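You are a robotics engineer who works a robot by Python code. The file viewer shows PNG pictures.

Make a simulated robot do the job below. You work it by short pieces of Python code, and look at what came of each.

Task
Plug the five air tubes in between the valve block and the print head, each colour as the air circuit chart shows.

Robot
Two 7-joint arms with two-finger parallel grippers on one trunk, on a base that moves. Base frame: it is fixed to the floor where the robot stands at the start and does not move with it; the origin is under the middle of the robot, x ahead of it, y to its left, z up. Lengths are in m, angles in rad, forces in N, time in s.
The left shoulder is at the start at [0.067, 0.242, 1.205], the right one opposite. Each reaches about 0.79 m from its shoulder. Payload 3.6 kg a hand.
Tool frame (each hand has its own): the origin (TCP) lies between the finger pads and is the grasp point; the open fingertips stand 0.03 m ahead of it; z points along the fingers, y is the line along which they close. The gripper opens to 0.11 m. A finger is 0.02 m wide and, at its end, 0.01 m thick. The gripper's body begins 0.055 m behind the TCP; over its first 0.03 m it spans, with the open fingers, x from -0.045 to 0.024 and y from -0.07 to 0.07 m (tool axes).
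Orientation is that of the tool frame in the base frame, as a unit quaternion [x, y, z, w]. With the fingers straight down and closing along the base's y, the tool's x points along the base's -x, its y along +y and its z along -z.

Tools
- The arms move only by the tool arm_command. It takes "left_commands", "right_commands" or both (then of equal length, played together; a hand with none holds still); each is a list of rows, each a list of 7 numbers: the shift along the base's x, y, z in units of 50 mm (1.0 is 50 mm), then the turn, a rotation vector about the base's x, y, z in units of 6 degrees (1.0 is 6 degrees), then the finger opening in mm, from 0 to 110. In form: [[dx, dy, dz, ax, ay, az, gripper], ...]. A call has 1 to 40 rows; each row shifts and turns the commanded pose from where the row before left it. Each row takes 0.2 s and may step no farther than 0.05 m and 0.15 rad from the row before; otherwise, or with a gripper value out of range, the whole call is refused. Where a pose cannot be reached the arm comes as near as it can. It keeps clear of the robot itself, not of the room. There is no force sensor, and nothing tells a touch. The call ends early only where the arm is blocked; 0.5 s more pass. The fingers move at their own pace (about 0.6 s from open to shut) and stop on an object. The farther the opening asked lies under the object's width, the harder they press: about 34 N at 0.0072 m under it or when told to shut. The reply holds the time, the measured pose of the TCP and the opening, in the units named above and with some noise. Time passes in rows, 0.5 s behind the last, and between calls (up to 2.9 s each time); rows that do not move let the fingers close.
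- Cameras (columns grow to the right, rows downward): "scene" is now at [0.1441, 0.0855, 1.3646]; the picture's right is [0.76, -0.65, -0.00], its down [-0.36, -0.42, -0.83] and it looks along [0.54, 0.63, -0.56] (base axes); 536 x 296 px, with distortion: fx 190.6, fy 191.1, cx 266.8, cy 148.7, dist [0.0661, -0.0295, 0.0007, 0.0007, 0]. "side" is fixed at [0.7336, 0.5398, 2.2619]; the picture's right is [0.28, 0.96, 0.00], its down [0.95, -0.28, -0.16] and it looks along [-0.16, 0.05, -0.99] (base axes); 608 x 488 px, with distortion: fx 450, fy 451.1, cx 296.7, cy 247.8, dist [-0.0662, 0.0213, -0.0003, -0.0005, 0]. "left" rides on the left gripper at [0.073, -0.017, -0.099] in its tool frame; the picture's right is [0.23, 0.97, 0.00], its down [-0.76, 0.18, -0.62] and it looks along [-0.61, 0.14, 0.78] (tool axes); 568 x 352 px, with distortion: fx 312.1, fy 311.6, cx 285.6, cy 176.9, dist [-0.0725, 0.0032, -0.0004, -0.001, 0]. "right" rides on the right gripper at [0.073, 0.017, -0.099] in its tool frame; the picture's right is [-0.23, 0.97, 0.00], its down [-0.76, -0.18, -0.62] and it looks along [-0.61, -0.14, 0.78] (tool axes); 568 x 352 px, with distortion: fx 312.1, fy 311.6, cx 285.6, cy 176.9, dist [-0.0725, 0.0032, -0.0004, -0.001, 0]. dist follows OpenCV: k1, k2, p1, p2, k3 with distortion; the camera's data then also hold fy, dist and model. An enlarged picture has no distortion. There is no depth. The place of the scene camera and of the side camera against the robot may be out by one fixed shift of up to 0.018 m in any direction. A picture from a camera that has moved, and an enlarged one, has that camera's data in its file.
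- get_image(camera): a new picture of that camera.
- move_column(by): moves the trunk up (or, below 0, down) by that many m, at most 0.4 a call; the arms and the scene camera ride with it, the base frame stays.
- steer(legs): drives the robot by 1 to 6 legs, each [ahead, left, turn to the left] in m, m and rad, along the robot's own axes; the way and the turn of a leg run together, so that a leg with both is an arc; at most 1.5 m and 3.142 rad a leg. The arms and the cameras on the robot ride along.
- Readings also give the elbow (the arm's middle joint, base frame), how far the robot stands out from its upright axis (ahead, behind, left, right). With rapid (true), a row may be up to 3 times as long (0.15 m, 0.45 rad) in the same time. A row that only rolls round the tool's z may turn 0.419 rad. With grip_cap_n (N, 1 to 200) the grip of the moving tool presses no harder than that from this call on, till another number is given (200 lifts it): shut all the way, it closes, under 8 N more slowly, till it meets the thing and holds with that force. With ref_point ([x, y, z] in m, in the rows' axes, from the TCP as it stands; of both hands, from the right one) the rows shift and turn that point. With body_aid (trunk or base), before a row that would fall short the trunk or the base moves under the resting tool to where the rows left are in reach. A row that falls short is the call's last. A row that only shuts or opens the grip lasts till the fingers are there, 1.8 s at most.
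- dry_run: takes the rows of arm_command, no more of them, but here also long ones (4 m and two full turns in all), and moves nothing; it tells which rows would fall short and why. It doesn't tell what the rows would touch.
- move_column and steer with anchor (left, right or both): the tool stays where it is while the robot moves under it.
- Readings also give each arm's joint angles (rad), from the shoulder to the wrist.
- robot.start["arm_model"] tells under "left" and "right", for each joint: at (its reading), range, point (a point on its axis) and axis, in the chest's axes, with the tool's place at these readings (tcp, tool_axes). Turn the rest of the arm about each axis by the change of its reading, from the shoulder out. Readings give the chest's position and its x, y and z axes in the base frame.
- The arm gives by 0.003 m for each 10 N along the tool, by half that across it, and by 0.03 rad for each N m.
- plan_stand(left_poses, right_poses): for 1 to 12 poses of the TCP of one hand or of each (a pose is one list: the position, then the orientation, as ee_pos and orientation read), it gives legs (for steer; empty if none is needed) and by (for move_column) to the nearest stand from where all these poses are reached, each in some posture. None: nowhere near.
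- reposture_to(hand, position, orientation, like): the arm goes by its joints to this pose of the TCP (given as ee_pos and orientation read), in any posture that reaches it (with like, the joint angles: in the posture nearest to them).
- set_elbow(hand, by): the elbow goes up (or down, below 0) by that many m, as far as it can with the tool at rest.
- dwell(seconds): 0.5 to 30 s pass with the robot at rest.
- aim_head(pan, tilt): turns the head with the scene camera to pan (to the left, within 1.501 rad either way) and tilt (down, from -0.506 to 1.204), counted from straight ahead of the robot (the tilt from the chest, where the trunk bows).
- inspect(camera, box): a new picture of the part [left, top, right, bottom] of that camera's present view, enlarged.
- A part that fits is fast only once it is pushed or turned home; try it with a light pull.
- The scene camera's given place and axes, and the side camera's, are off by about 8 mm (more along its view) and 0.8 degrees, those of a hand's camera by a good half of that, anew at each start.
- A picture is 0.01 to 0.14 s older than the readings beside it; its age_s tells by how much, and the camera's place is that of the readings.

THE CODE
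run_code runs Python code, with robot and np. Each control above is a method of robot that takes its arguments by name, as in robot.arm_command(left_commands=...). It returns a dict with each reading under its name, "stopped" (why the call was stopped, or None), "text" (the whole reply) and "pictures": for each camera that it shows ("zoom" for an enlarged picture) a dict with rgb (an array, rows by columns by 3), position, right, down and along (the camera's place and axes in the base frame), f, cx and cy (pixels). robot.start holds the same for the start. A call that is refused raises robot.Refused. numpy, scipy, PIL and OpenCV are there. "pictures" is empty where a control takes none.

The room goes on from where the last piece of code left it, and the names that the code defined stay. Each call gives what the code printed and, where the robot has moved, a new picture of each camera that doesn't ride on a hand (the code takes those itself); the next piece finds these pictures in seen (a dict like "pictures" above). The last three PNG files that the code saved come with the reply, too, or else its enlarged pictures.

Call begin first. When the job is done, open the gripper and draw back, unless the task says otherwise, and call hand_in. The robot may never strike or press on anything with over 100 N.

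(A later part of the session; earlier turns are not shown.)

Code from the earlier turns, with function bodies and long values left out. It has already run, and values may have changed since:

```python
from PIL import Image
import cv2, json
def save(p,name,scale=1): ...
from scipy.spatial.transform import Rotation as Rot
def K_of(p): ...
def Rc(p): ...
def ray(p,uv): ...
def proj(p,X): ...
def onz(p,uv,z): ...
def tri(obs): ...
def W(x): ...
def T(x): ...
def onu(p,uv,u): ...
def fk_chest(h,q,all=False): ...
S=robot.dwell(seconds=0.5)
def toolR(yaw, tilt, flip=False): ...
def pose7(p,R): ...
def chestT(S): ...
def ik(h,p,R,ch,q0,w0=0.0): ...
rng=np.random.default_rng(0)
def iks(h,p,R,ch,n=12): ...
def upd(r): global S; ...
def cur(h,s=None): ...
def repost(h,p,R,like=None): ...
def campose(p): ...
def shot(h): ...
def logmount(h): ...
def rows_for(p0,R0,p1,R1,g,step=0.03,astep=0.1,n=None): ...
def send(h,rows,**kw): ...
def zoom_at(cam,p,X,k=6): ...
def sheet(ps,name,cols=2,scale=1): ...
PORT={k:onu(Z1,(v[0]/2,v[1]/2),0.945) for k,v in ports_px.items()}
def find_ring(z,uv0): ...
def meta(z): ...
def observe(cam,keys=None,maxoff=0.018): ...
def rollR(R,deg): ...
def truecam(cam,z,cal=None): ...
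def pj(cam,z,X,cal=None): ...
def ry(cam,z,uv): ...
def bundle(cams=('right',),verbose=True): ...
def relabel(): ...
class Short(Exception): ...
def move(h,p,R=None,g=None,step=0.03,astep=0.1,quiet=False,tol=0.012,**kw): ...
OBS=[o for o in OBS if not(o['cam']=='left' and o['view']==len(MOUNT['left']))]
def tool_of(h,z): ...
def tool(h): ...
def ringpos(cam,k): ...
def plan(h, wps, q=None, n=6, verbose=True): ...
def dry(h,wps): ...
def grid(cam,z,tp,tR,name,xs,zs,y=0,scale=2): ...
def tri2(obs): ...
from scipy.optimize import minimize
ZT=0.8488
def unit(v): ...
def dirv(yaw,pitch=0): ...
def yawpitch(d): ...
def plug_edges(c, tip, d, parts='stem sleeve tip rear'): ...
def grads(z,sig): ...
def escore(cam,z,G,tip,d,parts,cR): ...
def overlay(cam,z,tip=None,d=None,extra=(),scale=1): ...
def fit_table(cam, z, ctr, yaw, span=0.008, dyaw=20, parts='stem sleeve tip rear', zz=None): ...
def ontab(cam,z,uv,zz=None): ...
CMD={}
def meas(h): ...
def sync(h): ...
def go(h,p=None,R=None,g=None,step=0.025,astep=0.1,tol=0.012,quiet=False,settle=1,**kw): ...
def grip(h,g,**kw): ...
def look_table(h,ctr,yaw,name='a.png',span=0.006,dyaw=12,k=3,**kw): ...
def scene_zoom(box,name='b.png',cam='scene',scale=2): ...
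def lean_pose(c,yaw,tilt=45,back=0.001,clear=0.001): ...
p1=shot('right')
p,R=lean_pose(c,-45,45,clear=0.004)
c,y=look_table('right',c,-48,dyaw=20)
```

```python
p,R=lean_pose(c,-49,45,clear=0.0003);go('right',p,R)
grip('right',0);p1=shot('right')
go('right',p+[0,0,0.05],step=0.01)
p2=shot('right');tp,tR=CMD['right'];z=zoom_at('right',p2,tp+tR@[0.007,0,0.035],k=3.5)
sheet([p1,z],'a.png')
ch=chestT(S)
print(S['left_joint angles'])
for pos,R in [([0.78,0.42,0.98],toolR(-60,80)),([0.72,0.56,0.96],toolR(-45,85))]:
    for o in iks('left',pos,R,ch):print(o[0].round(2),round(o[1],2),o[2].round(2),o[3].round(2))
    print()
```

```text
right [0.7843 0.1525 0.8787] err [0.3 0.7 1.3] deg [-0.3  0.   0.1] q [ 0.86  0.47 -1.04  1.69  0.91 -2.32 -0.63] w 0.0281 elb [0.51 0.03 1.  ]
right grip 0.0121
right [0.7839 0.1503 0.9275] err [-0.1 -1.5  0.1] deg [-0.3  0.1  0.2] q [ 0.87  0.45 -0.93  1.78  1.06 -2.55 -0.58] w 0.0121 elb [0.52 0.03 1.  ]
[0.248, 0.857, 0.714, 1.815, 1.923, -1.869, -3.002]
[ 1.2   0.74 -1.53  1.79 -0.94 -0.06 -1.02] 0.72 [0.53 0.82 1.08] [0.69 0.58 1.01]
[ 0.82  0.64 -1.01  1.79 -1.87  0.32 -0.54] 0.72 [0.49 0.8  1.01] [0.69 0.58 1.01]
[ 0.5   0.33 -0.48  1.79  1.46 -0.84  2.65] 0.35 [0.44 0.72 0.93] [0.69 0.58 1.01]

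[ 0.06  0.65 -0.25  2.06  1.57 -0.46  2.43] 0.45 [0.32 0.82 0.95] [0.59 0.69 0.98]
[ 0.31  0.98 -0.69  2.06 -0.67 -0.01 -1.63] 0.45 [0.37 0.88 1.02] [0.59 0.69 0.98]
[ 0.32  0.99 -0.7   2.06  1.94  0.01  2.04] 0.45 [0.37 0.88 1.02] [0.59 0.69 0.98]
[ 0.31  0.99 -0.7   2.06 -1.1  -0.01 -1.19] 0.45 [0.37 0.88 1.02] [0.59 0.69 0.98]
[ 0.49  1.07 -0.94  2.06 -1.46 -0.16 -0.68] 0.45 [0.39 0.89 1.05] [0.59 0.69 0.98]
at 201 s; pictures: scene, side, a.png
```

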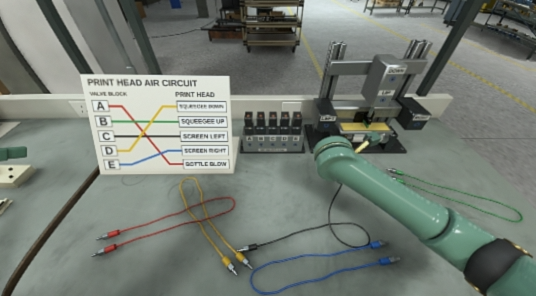

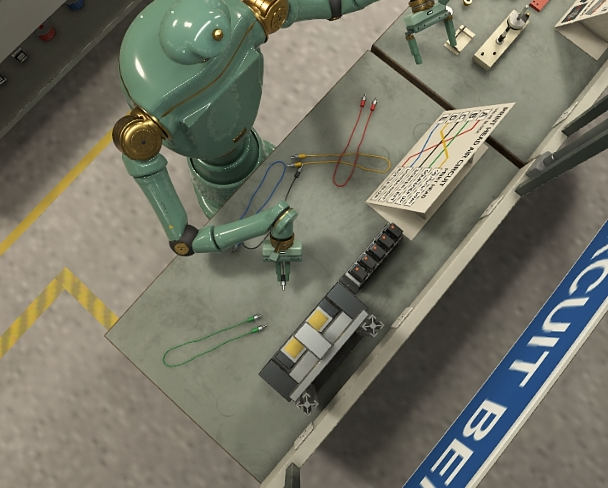

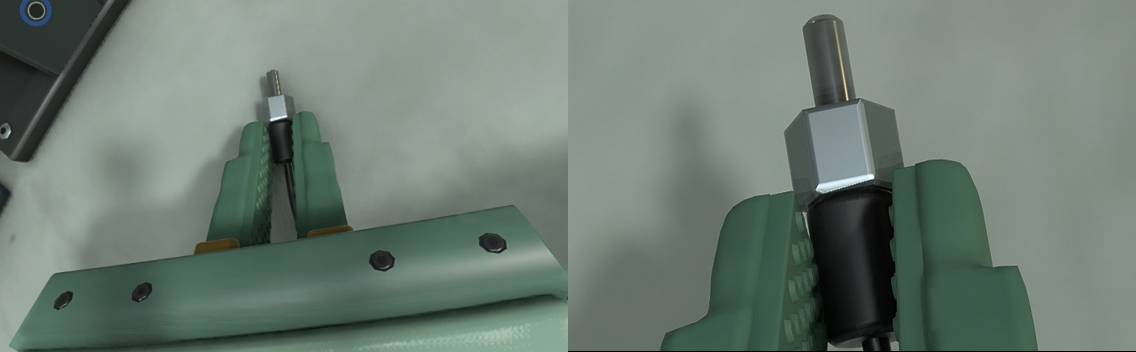

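```python
R0=CMD['left'][1];p0=CMD['left'][0]
Rb=toolR(-25,55)
for sg in(1,-1):
    print(sg);plan('left',[([0.72,0.84,1.10],rollR(Rb,sg*90)),([0.72,0.76,1.10],rollR(Rb,sg*179))])
TIP=np.array([0.0216,0,0.0528]);DIR=unit([1,0,1])
def ins_pose(k,gap,roll=0,off=(0,0,0)):
    # hand pose that puts the stem tip gap m before port k, stem along +u
    R=toolR(0,45);d=R@DIR;ax=np.cross(d,[1,0,0]);R=Rot.from_rotvec(ax/max(np.linalg.norm(ax),1e-9)*np.arcsin(np.linalg.norm(ax))).as_matrix()@R
    R=Rot.from_euler('x',roll,degrees=True).as_matrix()@R
    return PORT[k]+[-gap,0,0]+np.array(off)-R@TIP,R
plan('right',[ins_pose('LEFT',0.05),ins_pose('LEFT',-0.014)])
```

```text
1
[0.72 0.84 1.1 ] q [ 0.73  0.5   0.66  1.9   2.68 -2.86 -3.  ] margin 0.0 err 0.1835 elb [0.48 0.8  1.  ] wr [0.59 0.92 1.24]
[0.72 0.76 1.1 ] q [ 0.78  0.69  0.16  2.18  2.86 -2.86 -3.  ] margin 0.0 err 0.3739 elb [0.48 0.83 1.03] wr [0.6  0.77 1.29]
-1
[0.72 0.84 1.1 ] q [ 0.07  1.05  0.54  1.97  1.88 -1.46 -1.42] margin 0.27 err 0.0 elb [0.33 0.91 1.06] wr [0.58 0.91 1.21]
[0.72 0.76 1.1 ] q [-0.01  1.24  0.38  2.18  1.67 -1.16  0.37] margin 0.33 err 0.0 elb [0.33 0.93 1.11] wr [0.58 0.83 1.21]
[0.8232 0.1986 1.0006] q [ 1.22  0.74 -1.18  1.94  1.05 -1.64 -1.54] margin 0.47 err 0.0 elb [ 0.53 -0.04  1.1 ] wr [0.69 0.2  1.13]
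[0.8872 0.1986 1.0006] q [ 1.31  0.64 -1.23  1.65  1.04 -1.46 -1.71] margin 0.62 err 0.0 elb [ 0.56 -0.02  1.11] wr [0.75 0.2  1.13]
at 201 s; pictures: none, as the robot has not moved
```

```python
print(CMD['left'])
go('right',*ins_pose('LEFT',0.06),step=0.015,astep=0.07)
go('left',[0.72,0.84,1.10],rollR(Rb,-90),g=20,astep=0.14)
go('left',[0.72,0.76,1.10],rollR(Rb,-179),astep=0.14)
wl=[([0.74,0.58,1.05],toolR(-45,62,True)),([0.78,0.45,1.0],toolR(-55,66,True))]
plan('left',wl);dry('left',wl)
```

```text
(array([0.7009, 0.9185, 1.0996]), array([[ 0.5406, -0.3404,  0.7694],
       [-0.199 , -0.9403, -0.2762],
       [ 0.8174, -0.0039, -0.576 ]]))
right [0.8129 0.1982 1.0022] err [-0.4 -0.4  1.7] deg [-0.2 -0.4  0.2] q [ 1.09  0.72 -1.04  1.99  1.03 -1.72 -1.57] w 0.012 elb [ 0.52 -0.04  1.07]
left [0.7194 0.8405 1.1003] err [-0.6  0.5  0.3] deg [-0.  -0.2  0.4] q [ 0.12  0.99  0.53  1.98  1.86 -1.53 -1.4 ] w 0.0197 elb [0.34 0.9  1.05]
left [0.7194 0.76   1.1009] err [-0.6  0.   0.9] deg [0.  0.6 0.2] q [ 0.1   1.14  0.35  2.18  1.68 -1.31  0.4 ] w 0.0197 elb [0.34 0.92 1.08]
[0.74 0.58 1.05] q [ 0.55  0.94 -0.41  2.21  1.38 -1.04  0.31] margin 0.28 err 0.0 elb [0.42 0.88 1.04] wr [0.62 0.7  1.14]
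[0.78 0.45 1.  ] q [ 0.74  0.59 -0.74  1.92  1.23 -0.9   0.12] margin 0.34 err 0.0 elb [0.49 0.79 1.  ] wr [0.68 0.59 1.08]
every row is in reach
at 210 s; pictures: scene, side
```

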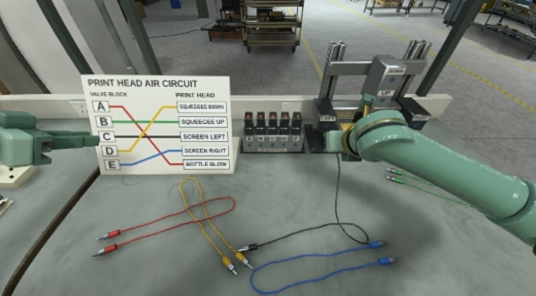

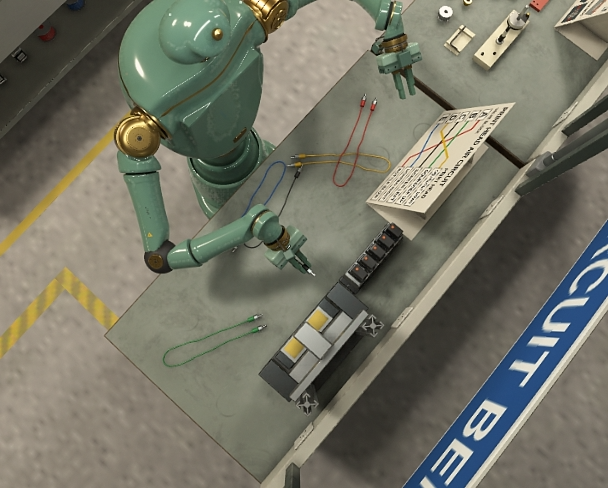

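```python
go('left',*wl[0]);go('left',[0.81,0.42,1.0],toolR(-60,68,True))
go('right',*ins_pose('LEFT',0.012),step=0.01)
upd(robot.dwell(seconds=1))
def two_views(k,gap=0.012,k1=4.5,k2=6):
    X=PORT[k]-[gap/2+0.008,0,0]
    a=shot('right');b=shot('left')
    return zoom_at('right',a,X,k=k1),zoom_at('left',b,X,k=k2),a,b
za,zb,a,b=two_views('LEFT')
tp,tR=tool('right')
sheet([a,b],'a.png');Image.fromarray(overlay('right',za,tp+tR@TIP,tR@DIR,[PORT['LEFT']],2)).save('b.png');Image.fromarray(overlay('left',zb,tp+tR@TIP,tR@DIR,[PORT['LEFT']],2)).save('c.png')
```

```text
left [0.7393 0.5814 1.0483] err [-0.7  1.4 -1.7] deg [0.4 0.3 0.1] q [ 0.48  0.82 -0.27  2.22  1.42 -1.2   0.3 ] w 0.0197 elb [0.41 0.85 1.01]
left [0.8101 0.4204 0.997 ] err [ 0.1  0.4 -3. ] deg [0.2 0.1 0. ] q [ 0.71  0.35 -0.56  1.73  1.38 -1.08 -0.16] w 0.0197 elb [0.5  0.72 0.97]
right [0.8598 0.1987 1.0008] err [-1.4  0.1  0.3] deg [-0.2 -0.4  0.3] q [ 1.14  0.64 -1.04  1.78  1.   -1.61 -1.71] w 0.0121 elb [ 0.54 -0.02  1.08]
at 217 s; pictures: scene, side, a.png, b.png, c.png
```

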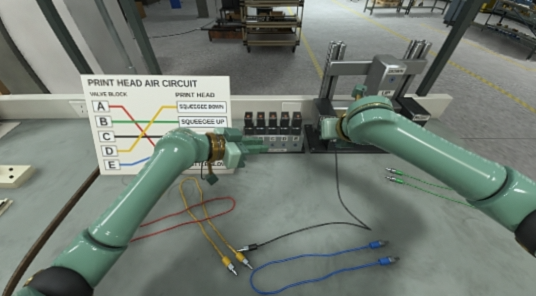

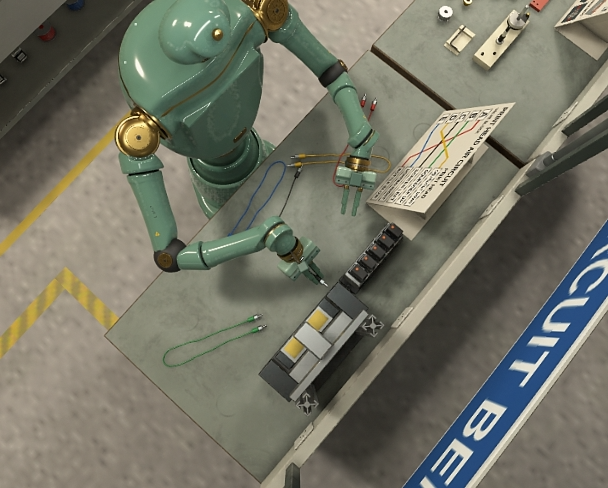

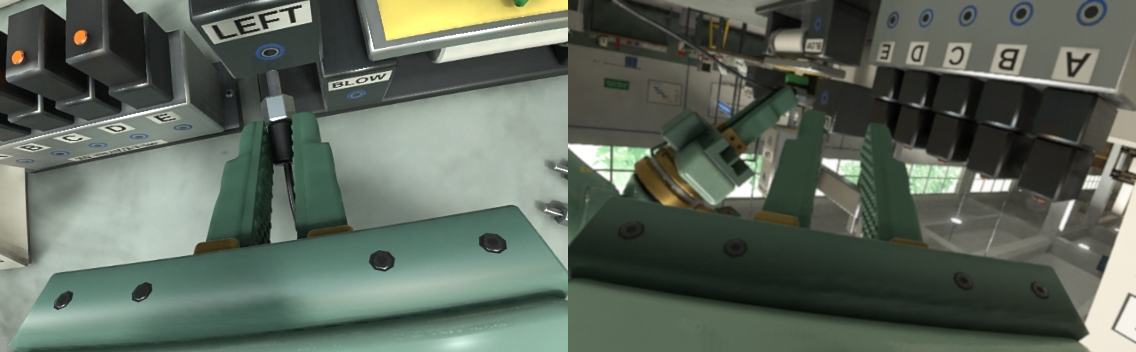

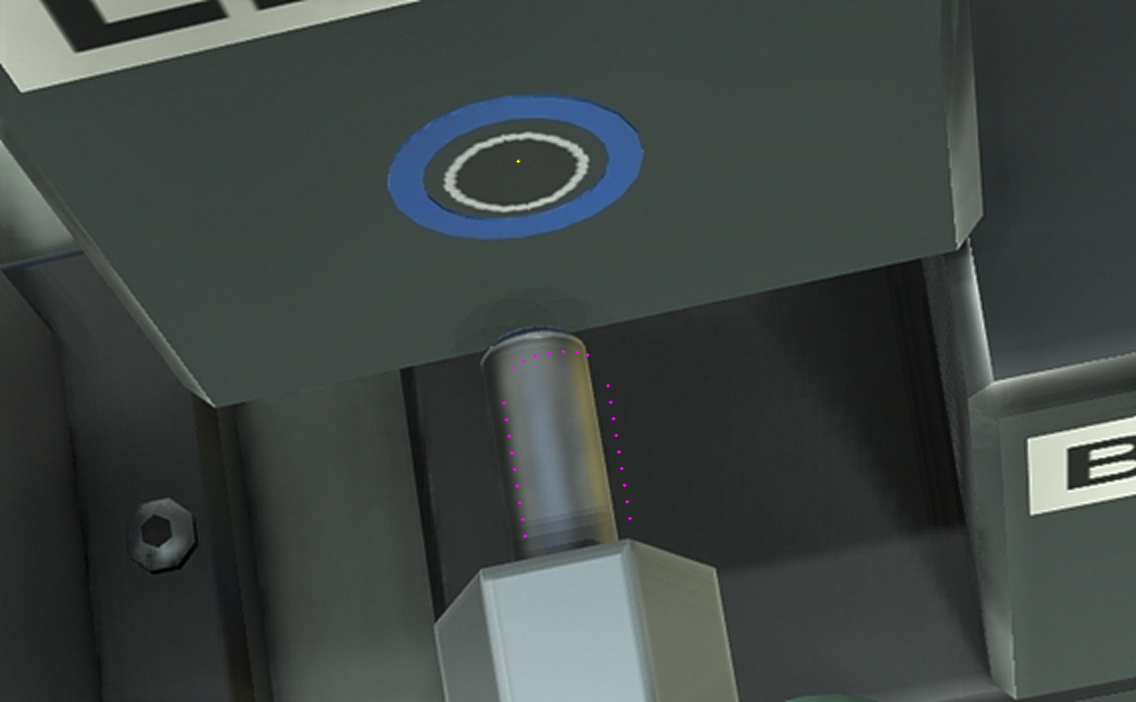

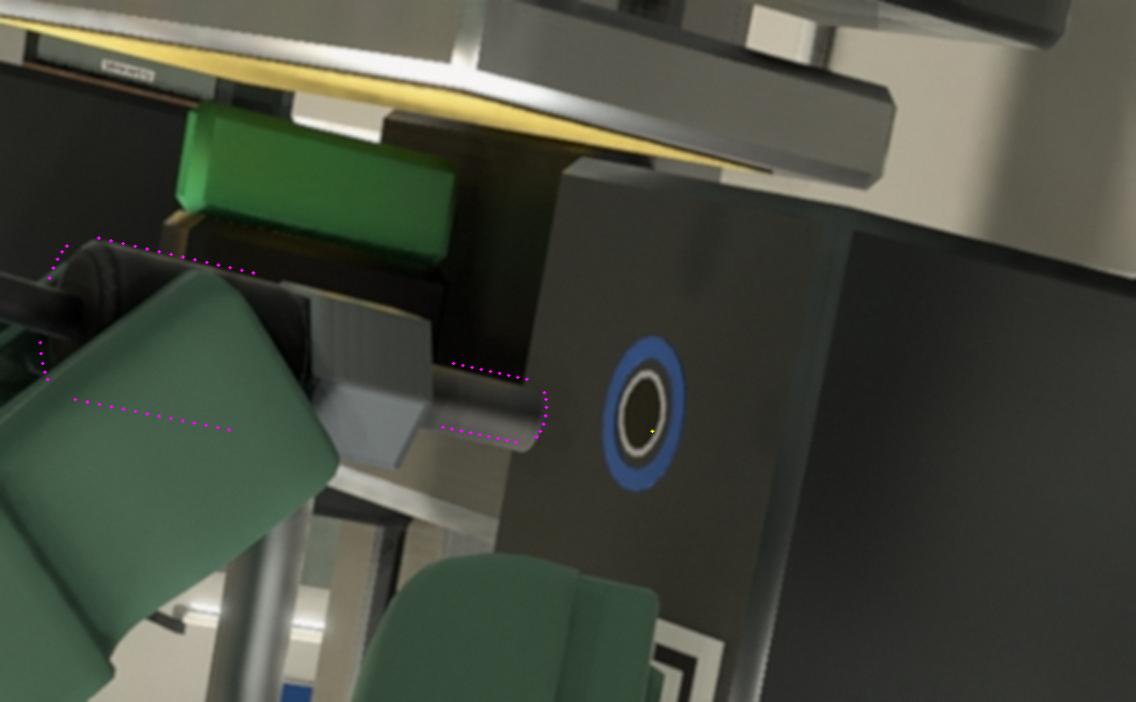

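```python
def anchored(cam,z,k):
    # shift the view's principal point so that port k falls on its ring
    uv0=pj(cam,z,PORT[k])[0];b=find_ring(z,uv0);z=dict(z)
    if b is None or b[0]>60: print('no ring in',cam);return z
    z['cx']+=b[1][0]-uv0[0];z['cy']+=b[1][1]-uv0[1];return z
def grads2(z,sig):
    im=np.minimum(np.asarray(z['rgb']).astype(np.float32),140);im=np.log(im+15)
    im=cv2.GaussianBlur(im,(0,0),sig)
    return cv2.Sobel(im,cv2.CV_32F,1,0)/8*sig,cv2.Sobel(im,cv2.CV_32F,0,1)/8*sig
def fit_hand(views,tip,d,parts=('stem sleeve tip rear','stem tip'),n=14):
    y0,p0=yawpitch(d);x0=np.r_[tip*1000,y0,p0]
    cR=[truecam(c,z) for c,z in views]
    Gs=[[grads2(z,s) for c,z in views] for s in(4,1.5)]
    def sc(x,G):return -sum(escore(c,z,g,x[:3]/1000,dirv(x[3],x[4]),pt,cr) for (c,z),g,cr,pt in zip(views,G,cR,parts))+2e-4*((x[3]-y0)**2+(x[4]-p0)**2)
    out=[]
    for i in range(n):
        x=x0+(i>0)*rng.normal(0,1,5)*[1,1,1,1,1]
        for G in Gs[(i%2):]:
            s=minimize(sc,x,args=(G,),method='Nelder-Mead',options=dict(initial_simplex=np.r_[[x],x+np.diag([.4,.4,.4,1,1])],xatol=0.02,fatol=1e-5));x=s.x
        out.append((s.fun,x))
    f,x=min(out,key=lambda o:o[0]);return x[:3]/1000,dirv(x[3],x[4]),-f
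def show2(za,zb,tip,d,k,name='a.png'):
    ax=[PORT[k]-[g,0,0] for g in(0,0.003,0.006,0.009,0.012,0.016,0.02)]
    A=overlay('right',za,tip,d,ax,1.5);B=overlay('left',zb,tip,d,ax,1.5)[::-1,::-1]
    sheet([A,np.clip(B*1.5,0,255)],name,cols=1)
za=anchored('right',za,'LEFT');zb=anchored('left',zb,'LEFT')
t1,e=tri2([('right',za,(531/2,343/2)),('left',zb,(535/2,419/2))]);print('by eye',(t1-PORT['LEFT'])*1000,e)
tip,d,s=fit_hand([('right',za),('left',zb)],t1,tR@DIR);print((tip-PORT['LEFT'])*1000,yawpitch(d),s,yawpitch(tR@DIR))
show2(za,zb,tip,d,'LEFT')
```

```text
by eye [-12.0916   0.3563   2.5802] [0.07 0.07]
[-12.5269   0.3089   2.8042] (np.float64(0.1394563417880903), np.float64(2.237184131169327)) 0.7335020832005594 (np.float64(0.23863473710378452), np.float64(0.36814137061320323))
at 217 s; pictures: a.png
```

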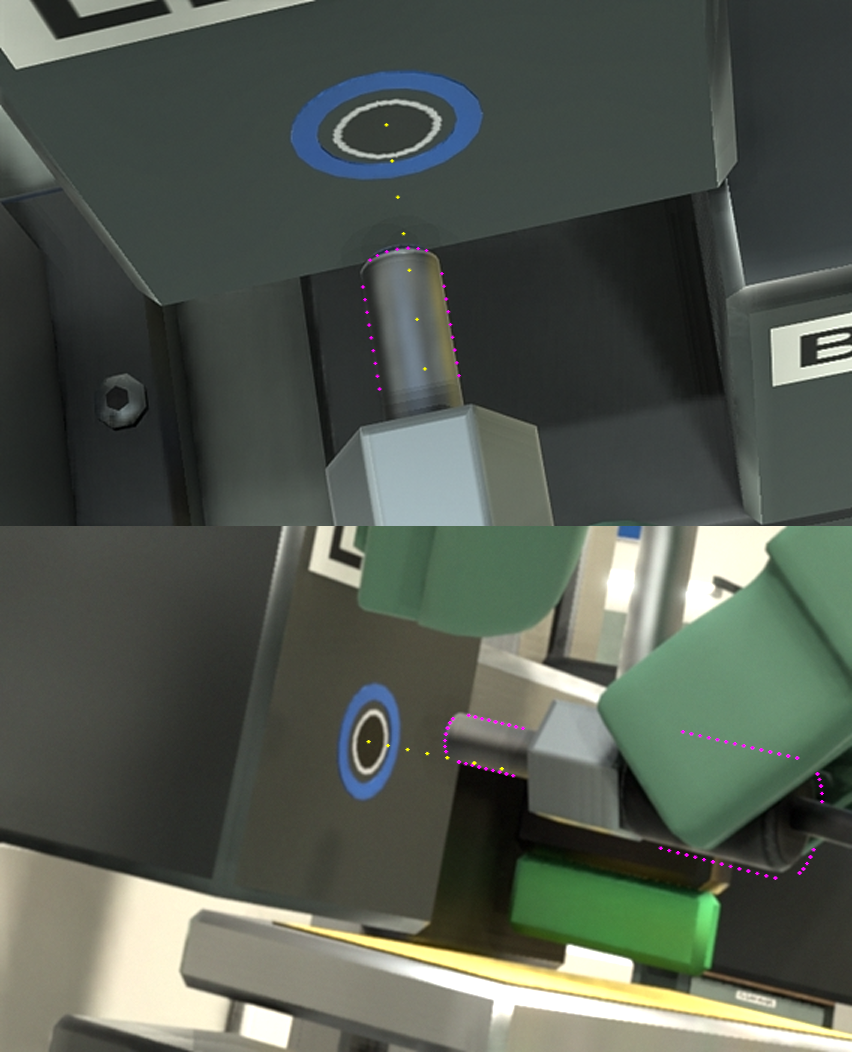

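```python
EST={}
def nudge(dp,dR=None,h='right',step=0.003,**kw):
    p,R=CMD[h];dp=np.array(dp,float)
    if dR is None:R2=R;p2=p+dp
    else:
        R2=dR@R;p2=p+R@TIP+dp-R2@TIP
    if 'tip' in EST:
        EST['tip']=EST['tip']+dp
        if dR is not None:EST['d']=dR@EST['d']
    return go(h,p2,R2,step=step,**kw)
def measure(k,parts=('stem sleeve tip rear','stem tip'),name='a.png',k1=4.5):
    gap=PORT[k][0]-EST['tip'][0]
    za,zb,a,b=two_views(k,max(gap,0)+0.006,k1=k1)
    za=anchored('right',za,k);zb=anchored('left',zb,k)
    tip,d,s=fit_hand([('right',za),('left',zb)],EST['tip'],EST['d'],parts)
    print('tip-port mm',((tip-PORT[k])*1000).round(2),'yaw,pitch',np.round(yawpitch(d),1),'score',round(s,3))
    EST.update(tip=tip,d=d,za=za,zb=zb);show2(za,zb,tip,d,k,name)
EST.update(tip=tip,d=dirv(0.1,1.2))
nudge(PORT['LEFT']-[0.0025,0,0]-EST['tip'],Rot.from_euler('y',1.0,degrees=True).as_matrix())
measure('LEFT')
```

```text
right [0.872  0.2001 1.0001] err [0.3 1.7 1.5] deg [-0.1 -0.2  0.3] q [ 1.17  0.61 -1.04  1.72  1.02 -1.59 -1.75] w 0.0121 elb [ 0.55 -0.01  1.08]
no ring in right
no ring in left
tip-port mm [-0.68  2.65 -1.58] yaw,pitch [ 0.2 -2.4] score 0.64
at 218 s; pictures: scene, side, a.png
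```

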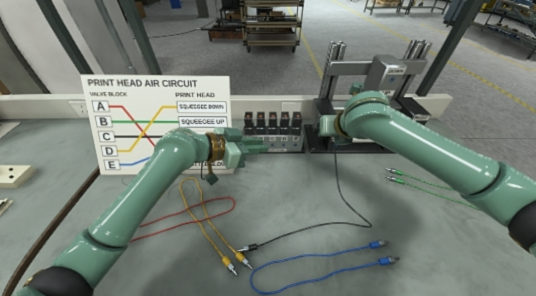

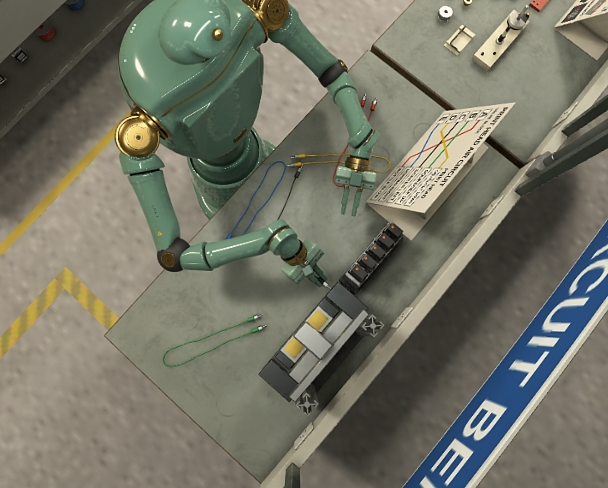

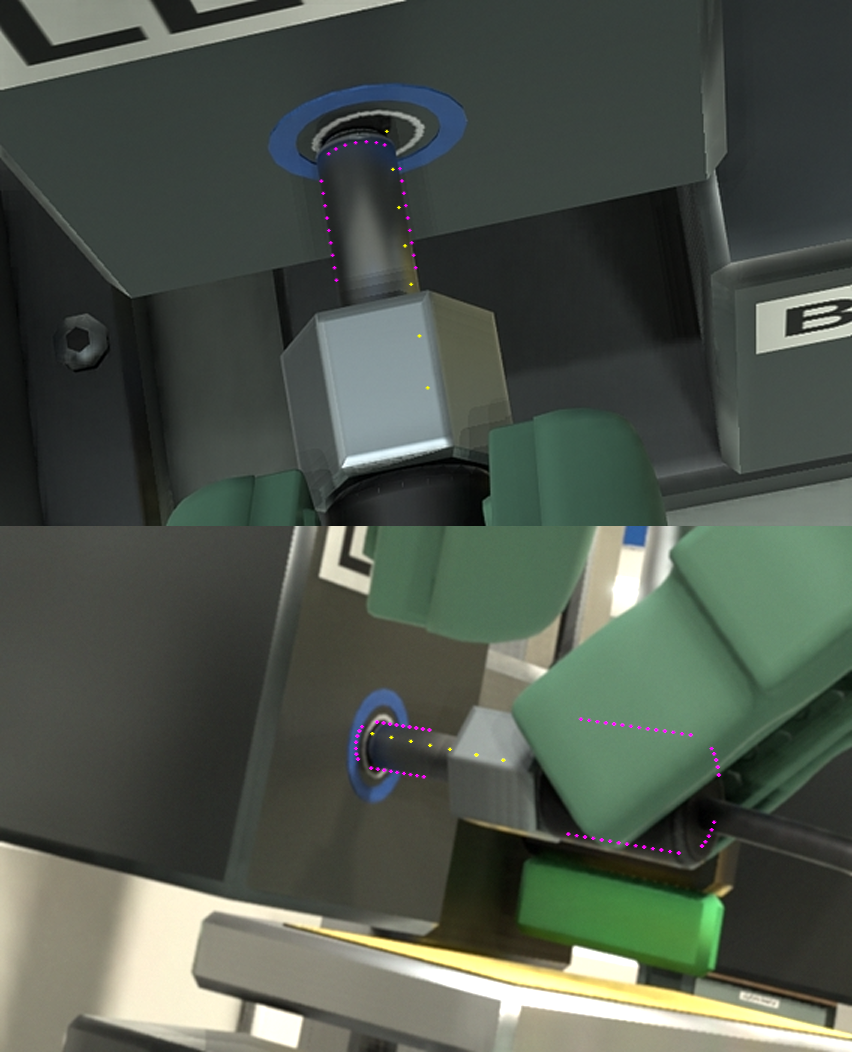

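```python
rr=[]
for o in OBS[:60]:
    if o['cam']!='right':continue
    X=np.array([(lambda ov:ov[0]+ov[1]*(PORT[o['k']][0]-ov[0][0])/ov[1][0])(ry('right',o['z'],u)) for u in o['c'][::6]])
    rr.append((X.max(0)-X.min(0))[1:])
print('ring outer mm',np.median(rr,0)*1000)
RO=float(np.median(rr))/2+0.0001
def ring_shift(cam,z,k):
    im=cv2.GaussianBlur(np.asarray(z['rgb']).astype(np.float32),(0,0),0.8)
    s=(im[...,2]-im[...,0])/(im[...,2]+im[...,0]+10);m=np.clip((s-0.12)/0.16,0,1)*(im[...,2]>im[...,1]*1.1)
    a=np.linspace(0,2*np.pi,90,endpoint=False)
    def circ(r):return pj(cam,z,PORT[k]+np.c_[0*a,r*np.cos(a),r*np.sin(a)])
    ins=np.r_[circ(RO-0.0003),circ(RO-0.001),circ(RO-0.0017)];out=np.r_[circ(RO+0.0003),circ(RO+0.0008),circ(RO-0.0026)]
    m=cv2.GaussianBlur(m.astype(np.float32),(0,0),1.5)
    def val(P):return cv2.remap(m,P[None,:,0].astype(np.float32),P[None,:,1].astype(np.float32),cv2.INTER_LINEAR).mean()
    f=lambda x:-(val(ins+x)-val(out+x))
    g=np.arange(-44,45,2.);x=min(([i,j] for i in g for j in g),key=lambda x:f(np.array(x)));x=np.array(x)
    s=minimize(f,x,method='Nelder-Mead',options=dict(initial_simplex=np.r_[[x],x+np.eye(2)],xatol=0.05));return s.x,-s.fun
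def anchored(cam,z,k):
    x,q=ring_shift(cam,z,k);z=dict(z)
    if q<0.15: print('weak ring in',cam,q);return z
    z['cx']+=x[0];z['cy']+=x[1];return z
# the plug as it sits in the right camera's own frame, from the clear view
c,R=truecam('right',za);shiftA=None
def to_cam(z,tip,d):
    # direction and range in the camera's frame, allowing for the anchoring shift
    c,R=truecam('right',z);X=(tip-c)@R;X[:2]+=(np.array([z['cx'],z['cy']])-z['c0'])/z['f']*X[2];return X,d@R
def anchored(cam,z,k):
    x,q=ring_shift(cam,z,k);z=dict(z);z['c0']=np.array([z['cx'],z['cy']])
    if q<0.15: print('weak ring in',cam,q);return z
    z['cx']+=x[0];z['cy']+=x[1];return z
EST.update(tip=PORT['LEFT']+[-0.002,0.0007,0.0003],d=dirv(0,0))
measure('LEFT',parts=('stem tip','stem'))
```

```text
ring outer mm [14.7318 14.8791]
tip-port mm [0.68 1.04 0.29] yaw,pitch [-0.   1.6] score 0.882
at 218 s; pictures: a.png
```

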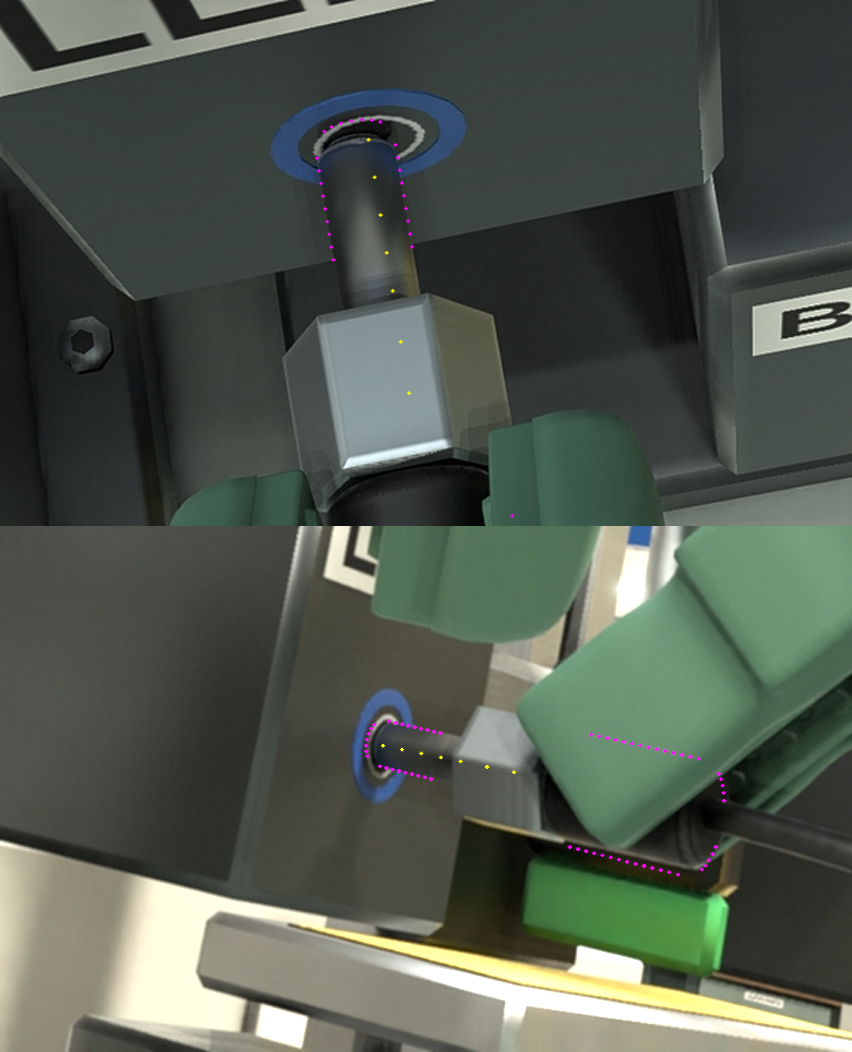

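```python
EST['tip'][0]=PORT['LEFT'][0]-0.0007
def peek(k,name='a.png',k1=4.5):
    za,zb,a,b=two_views(k,0.012,k1=k1);za=anchored('right',za,k);zb=anchored('left',zb,k)
    show2(za,zb,None,None,k,name);return za,zb
nudge([0,-0.001,-0.0003]);nudge([0.005,0,0],step=0.001)
za2,zb2=peek('LEFT')
```

```text
right [0.8709 0.1975 0.9998] err [-0.7  0.2  1.4] deg [-0.2 -0.3  0.3] q [ 1.16  0.62 -1.04  1.72  1.02 -1.59 -1.75] w 0.0121 elb [ 0.55 -0.01  1.08]
right [0.8747 0.1978 0.9988] err [-2.   0.5  0.4] deg [-0.2 -0.4  0.3] q [ 1.17  0.61 -1.04  1.7   1.02 -1.58 -1.76] w 0.0121 elb [ 0.55 -0.01  1.08]
at 220 s; pictures: scene, side, a.png
```

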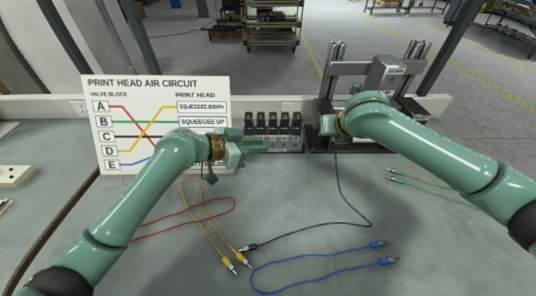

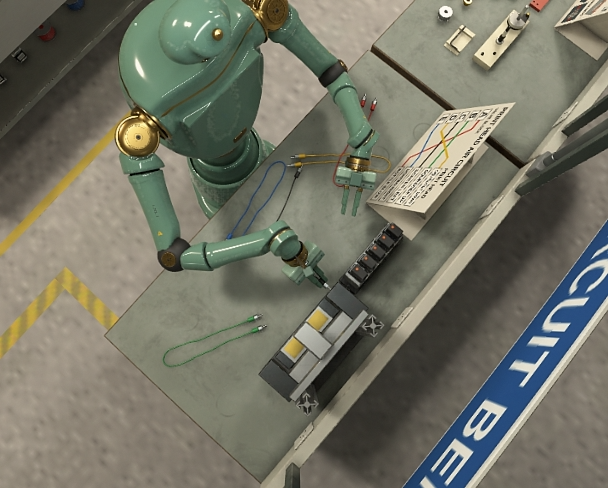

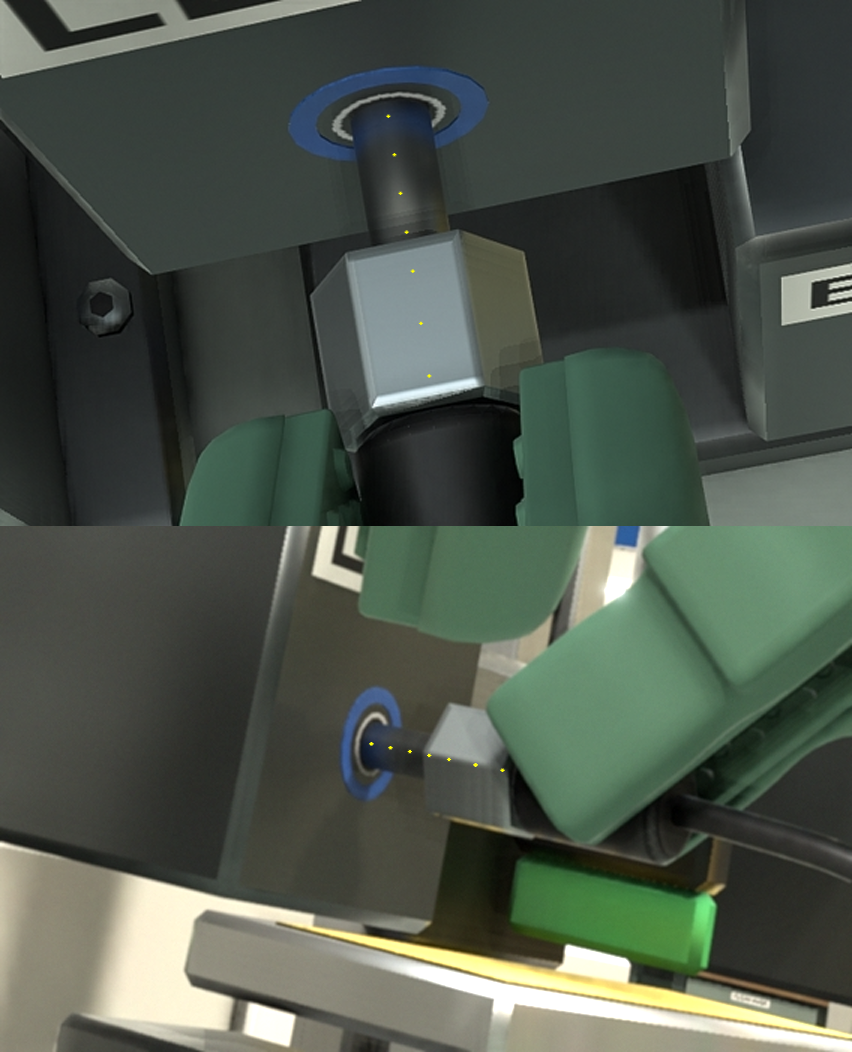

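```python
nudge([0.006,0,0],step=0.001);peek('LEFT','a.png')
nudge([0.006,0,0],step=0.001);peek('LEFT','b.png');
```

```text
right [0.8803 0.1979 0.9994] err [-2.3  0.6  1. ] deg [-0.1 -0.3  0.2] q [ 1.18  0.6  -1.04  1.68  1.01 -1.57 -1.78] w 0.0121 elb [ 0.55 -0.01  1.08]
right [0.883  0.1975 0.9995] err [-5.7  0.2  1.1] deg [-0.1  0.   0.1] q [ 1.18  0.59 -1.04  1.66  1.02 -1.56 -1.79] w 0.0121 elb [ 0.56 -0.    1.08]
at 224 s; pictures: scene, side, a.png, b.png
```

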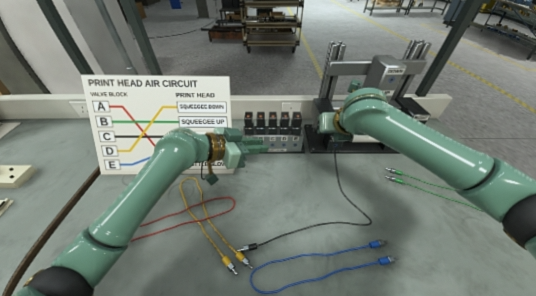

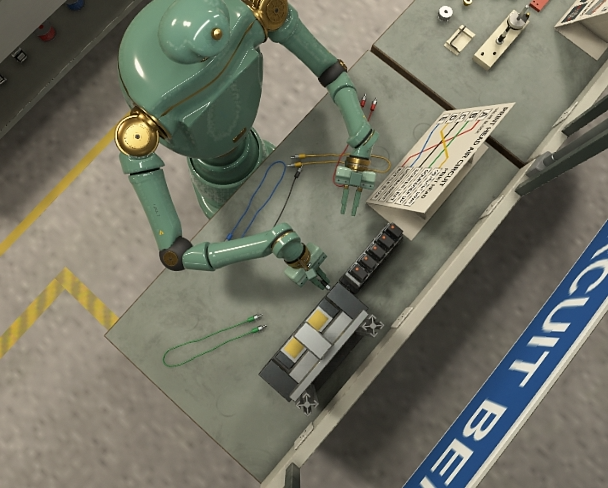

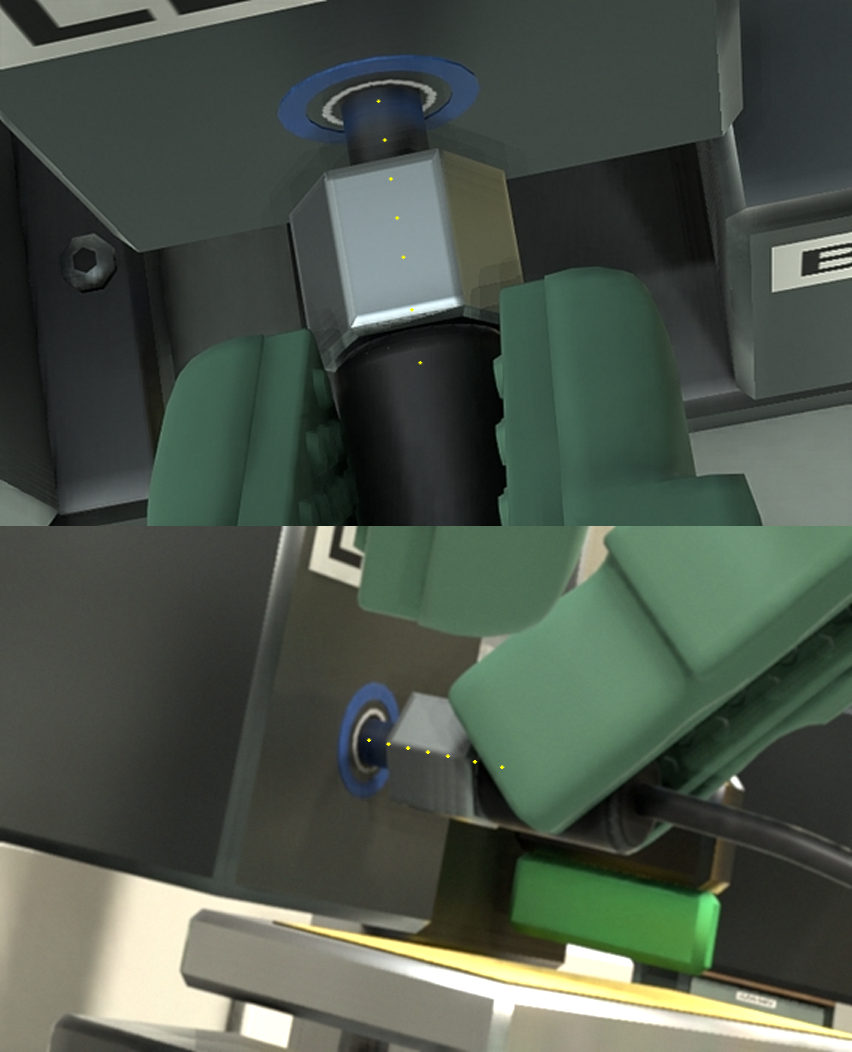

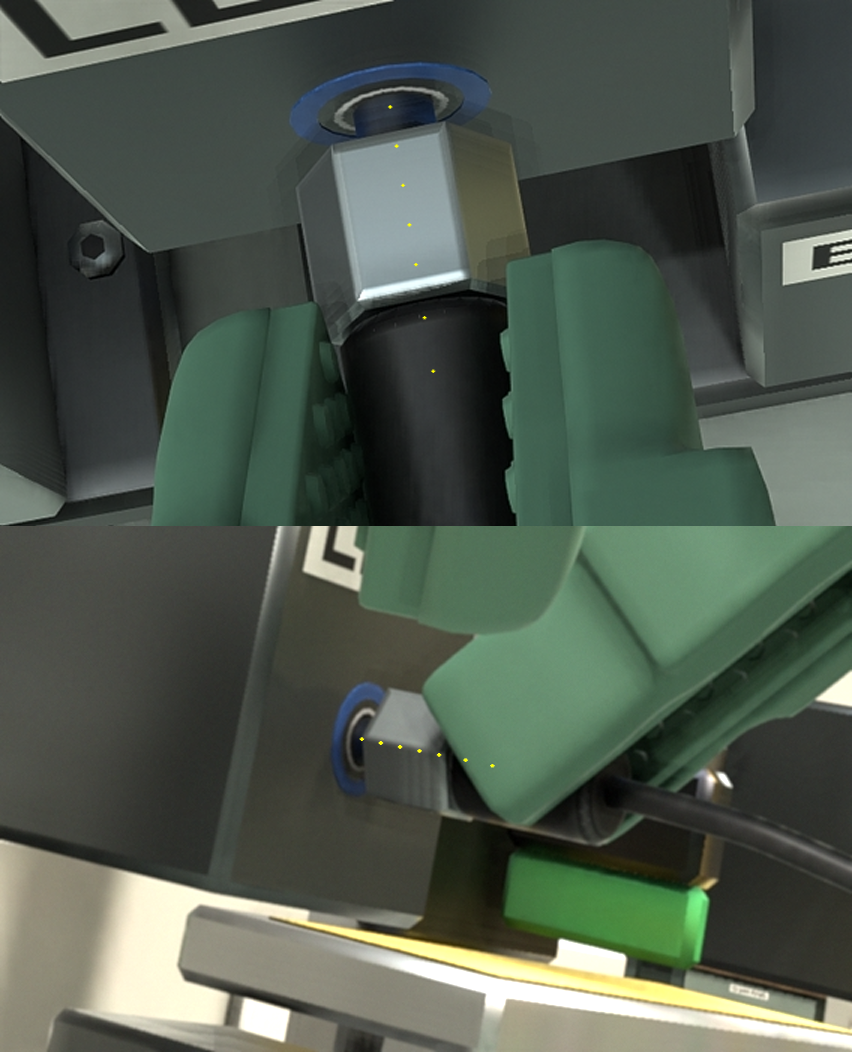

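```python
nudge([0.003,0,0],step=0.001);peek('LEFT','a.png')
nudge([0.003,0,0],step=0.001);peek('LEFT','b.png');
```

```text
right [0.8874 0.1982 0.999 ] err [-4.2  0.8  0.7] deg [-0.3 -0.2  0.1] q [ 1.18  0.58 -1.04  1.64  1.01 -1.55 -1.8 ] w 0.0121 elb [ 0.55 -0.    1.08]
weak ring in left 0.0884542167186737
right [0.8878 0.1979 0.9998] err [-6.9  0.6  1.4] deg [-0.3 -0.   0.1] q [ 1.19  0.58 -1.04  1.63  1.02 -1.55 -1.8 ] w 0.0121 elb [ 0.56 -0.    1.08]
weak ring in left 0.06934460252523422
at 226 s; pictures: scene, side, a.png, b.png
```

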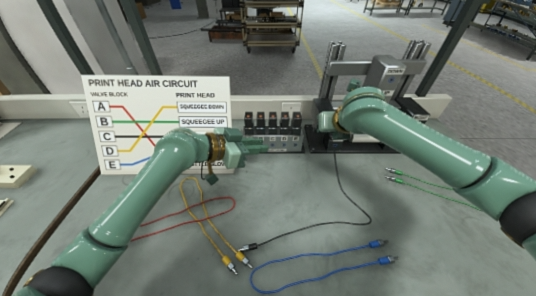

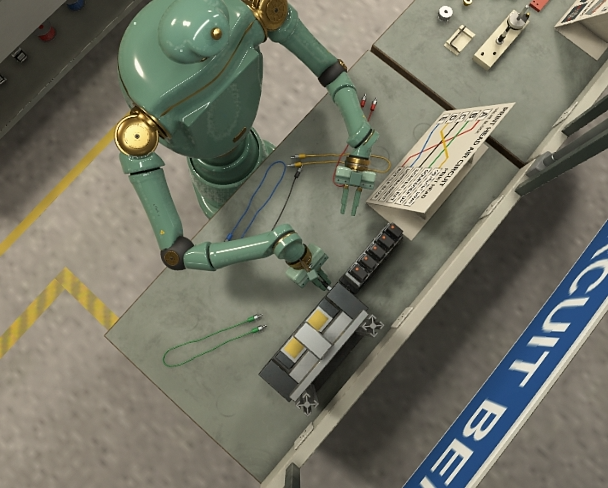

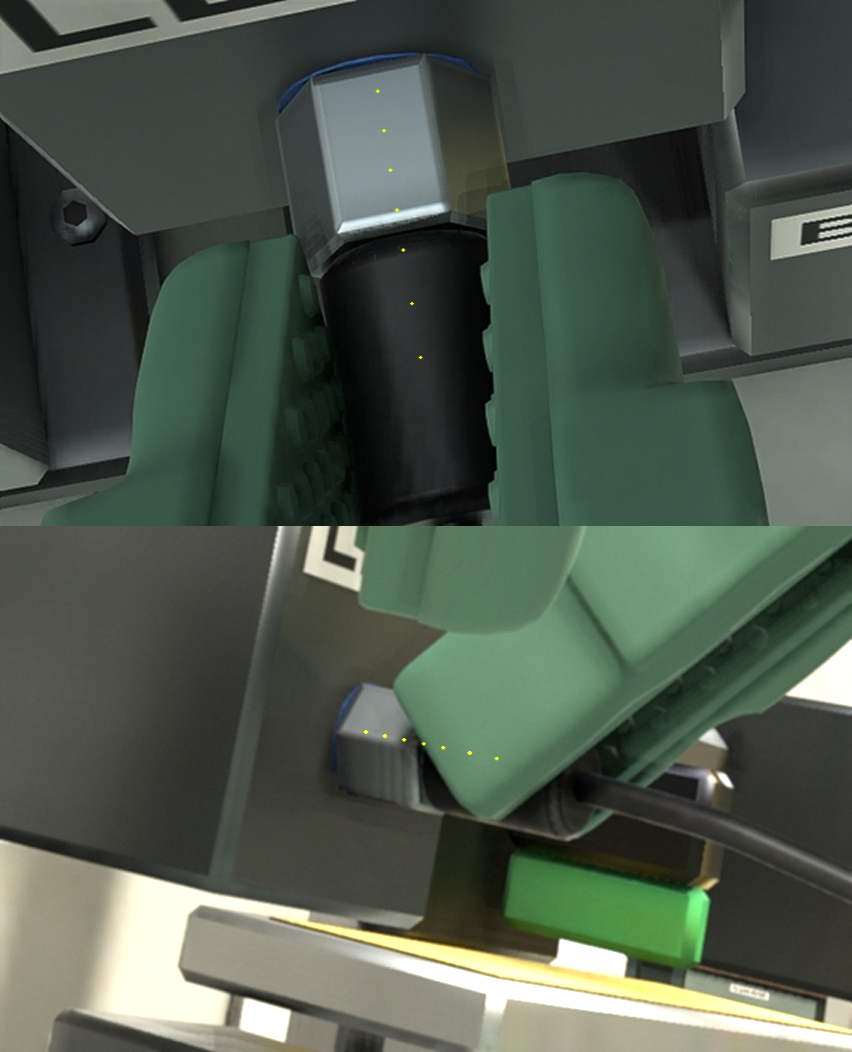

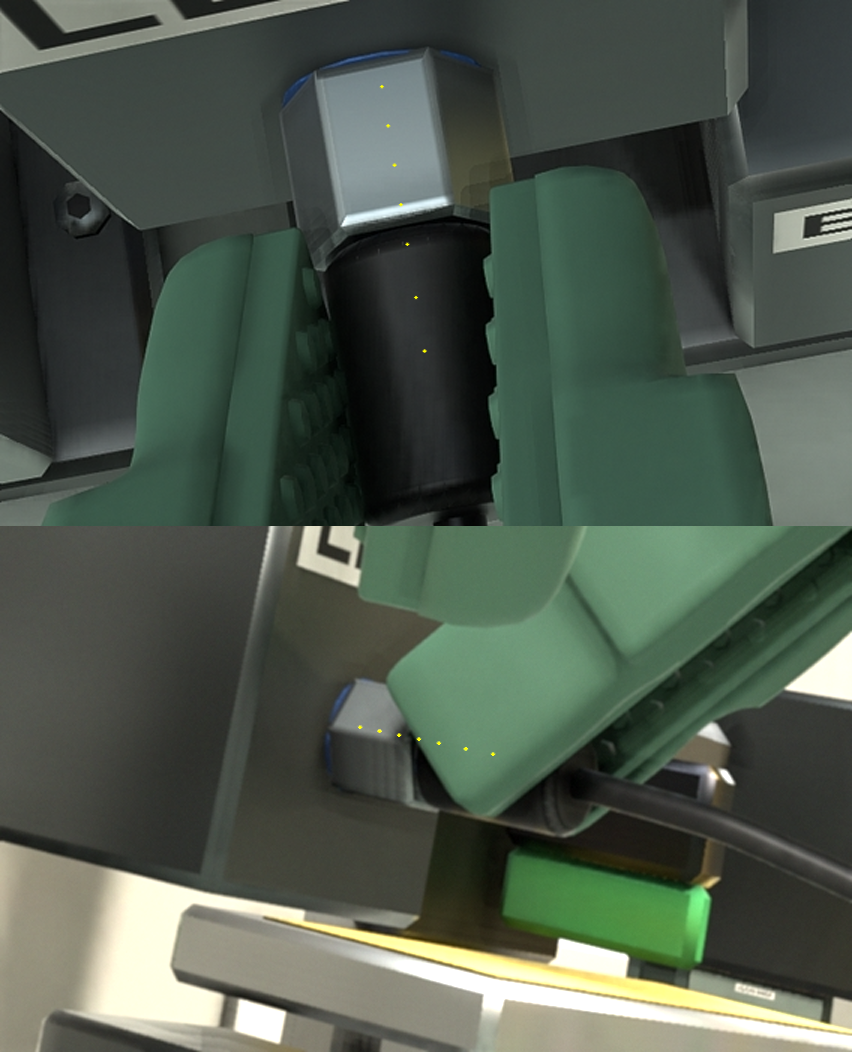

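```python
nudge([-0.006,0,0],step=0.002)
nudge([-0.003,0,0],step=0.001);peek('LEFT','a.png');
```

```text
right [0.8869 0.1984 0.9991] err [-1.7  1.   0.7] deg [-0.2 -0.3  0.2] q [ 1.18  0.59 -1.04  1.64  1.01 -1.55 -1.79] w 0.0121 elb [ 0.55 -0.01  1.08]
right [0.8869 0.1984 0.998 ] err [ 1.3  1.1 -0.3] deg [-0.2 -0.6  0.2] q [ 1.18  0.59 -1.04  1.65  1.   -1.54 -1.79] w 0.0121 elb [ 0.55 -0.01  1.08]
weak ring in left 0.07857600599527359
at 228 s; pictures: scene, side, a.png
```

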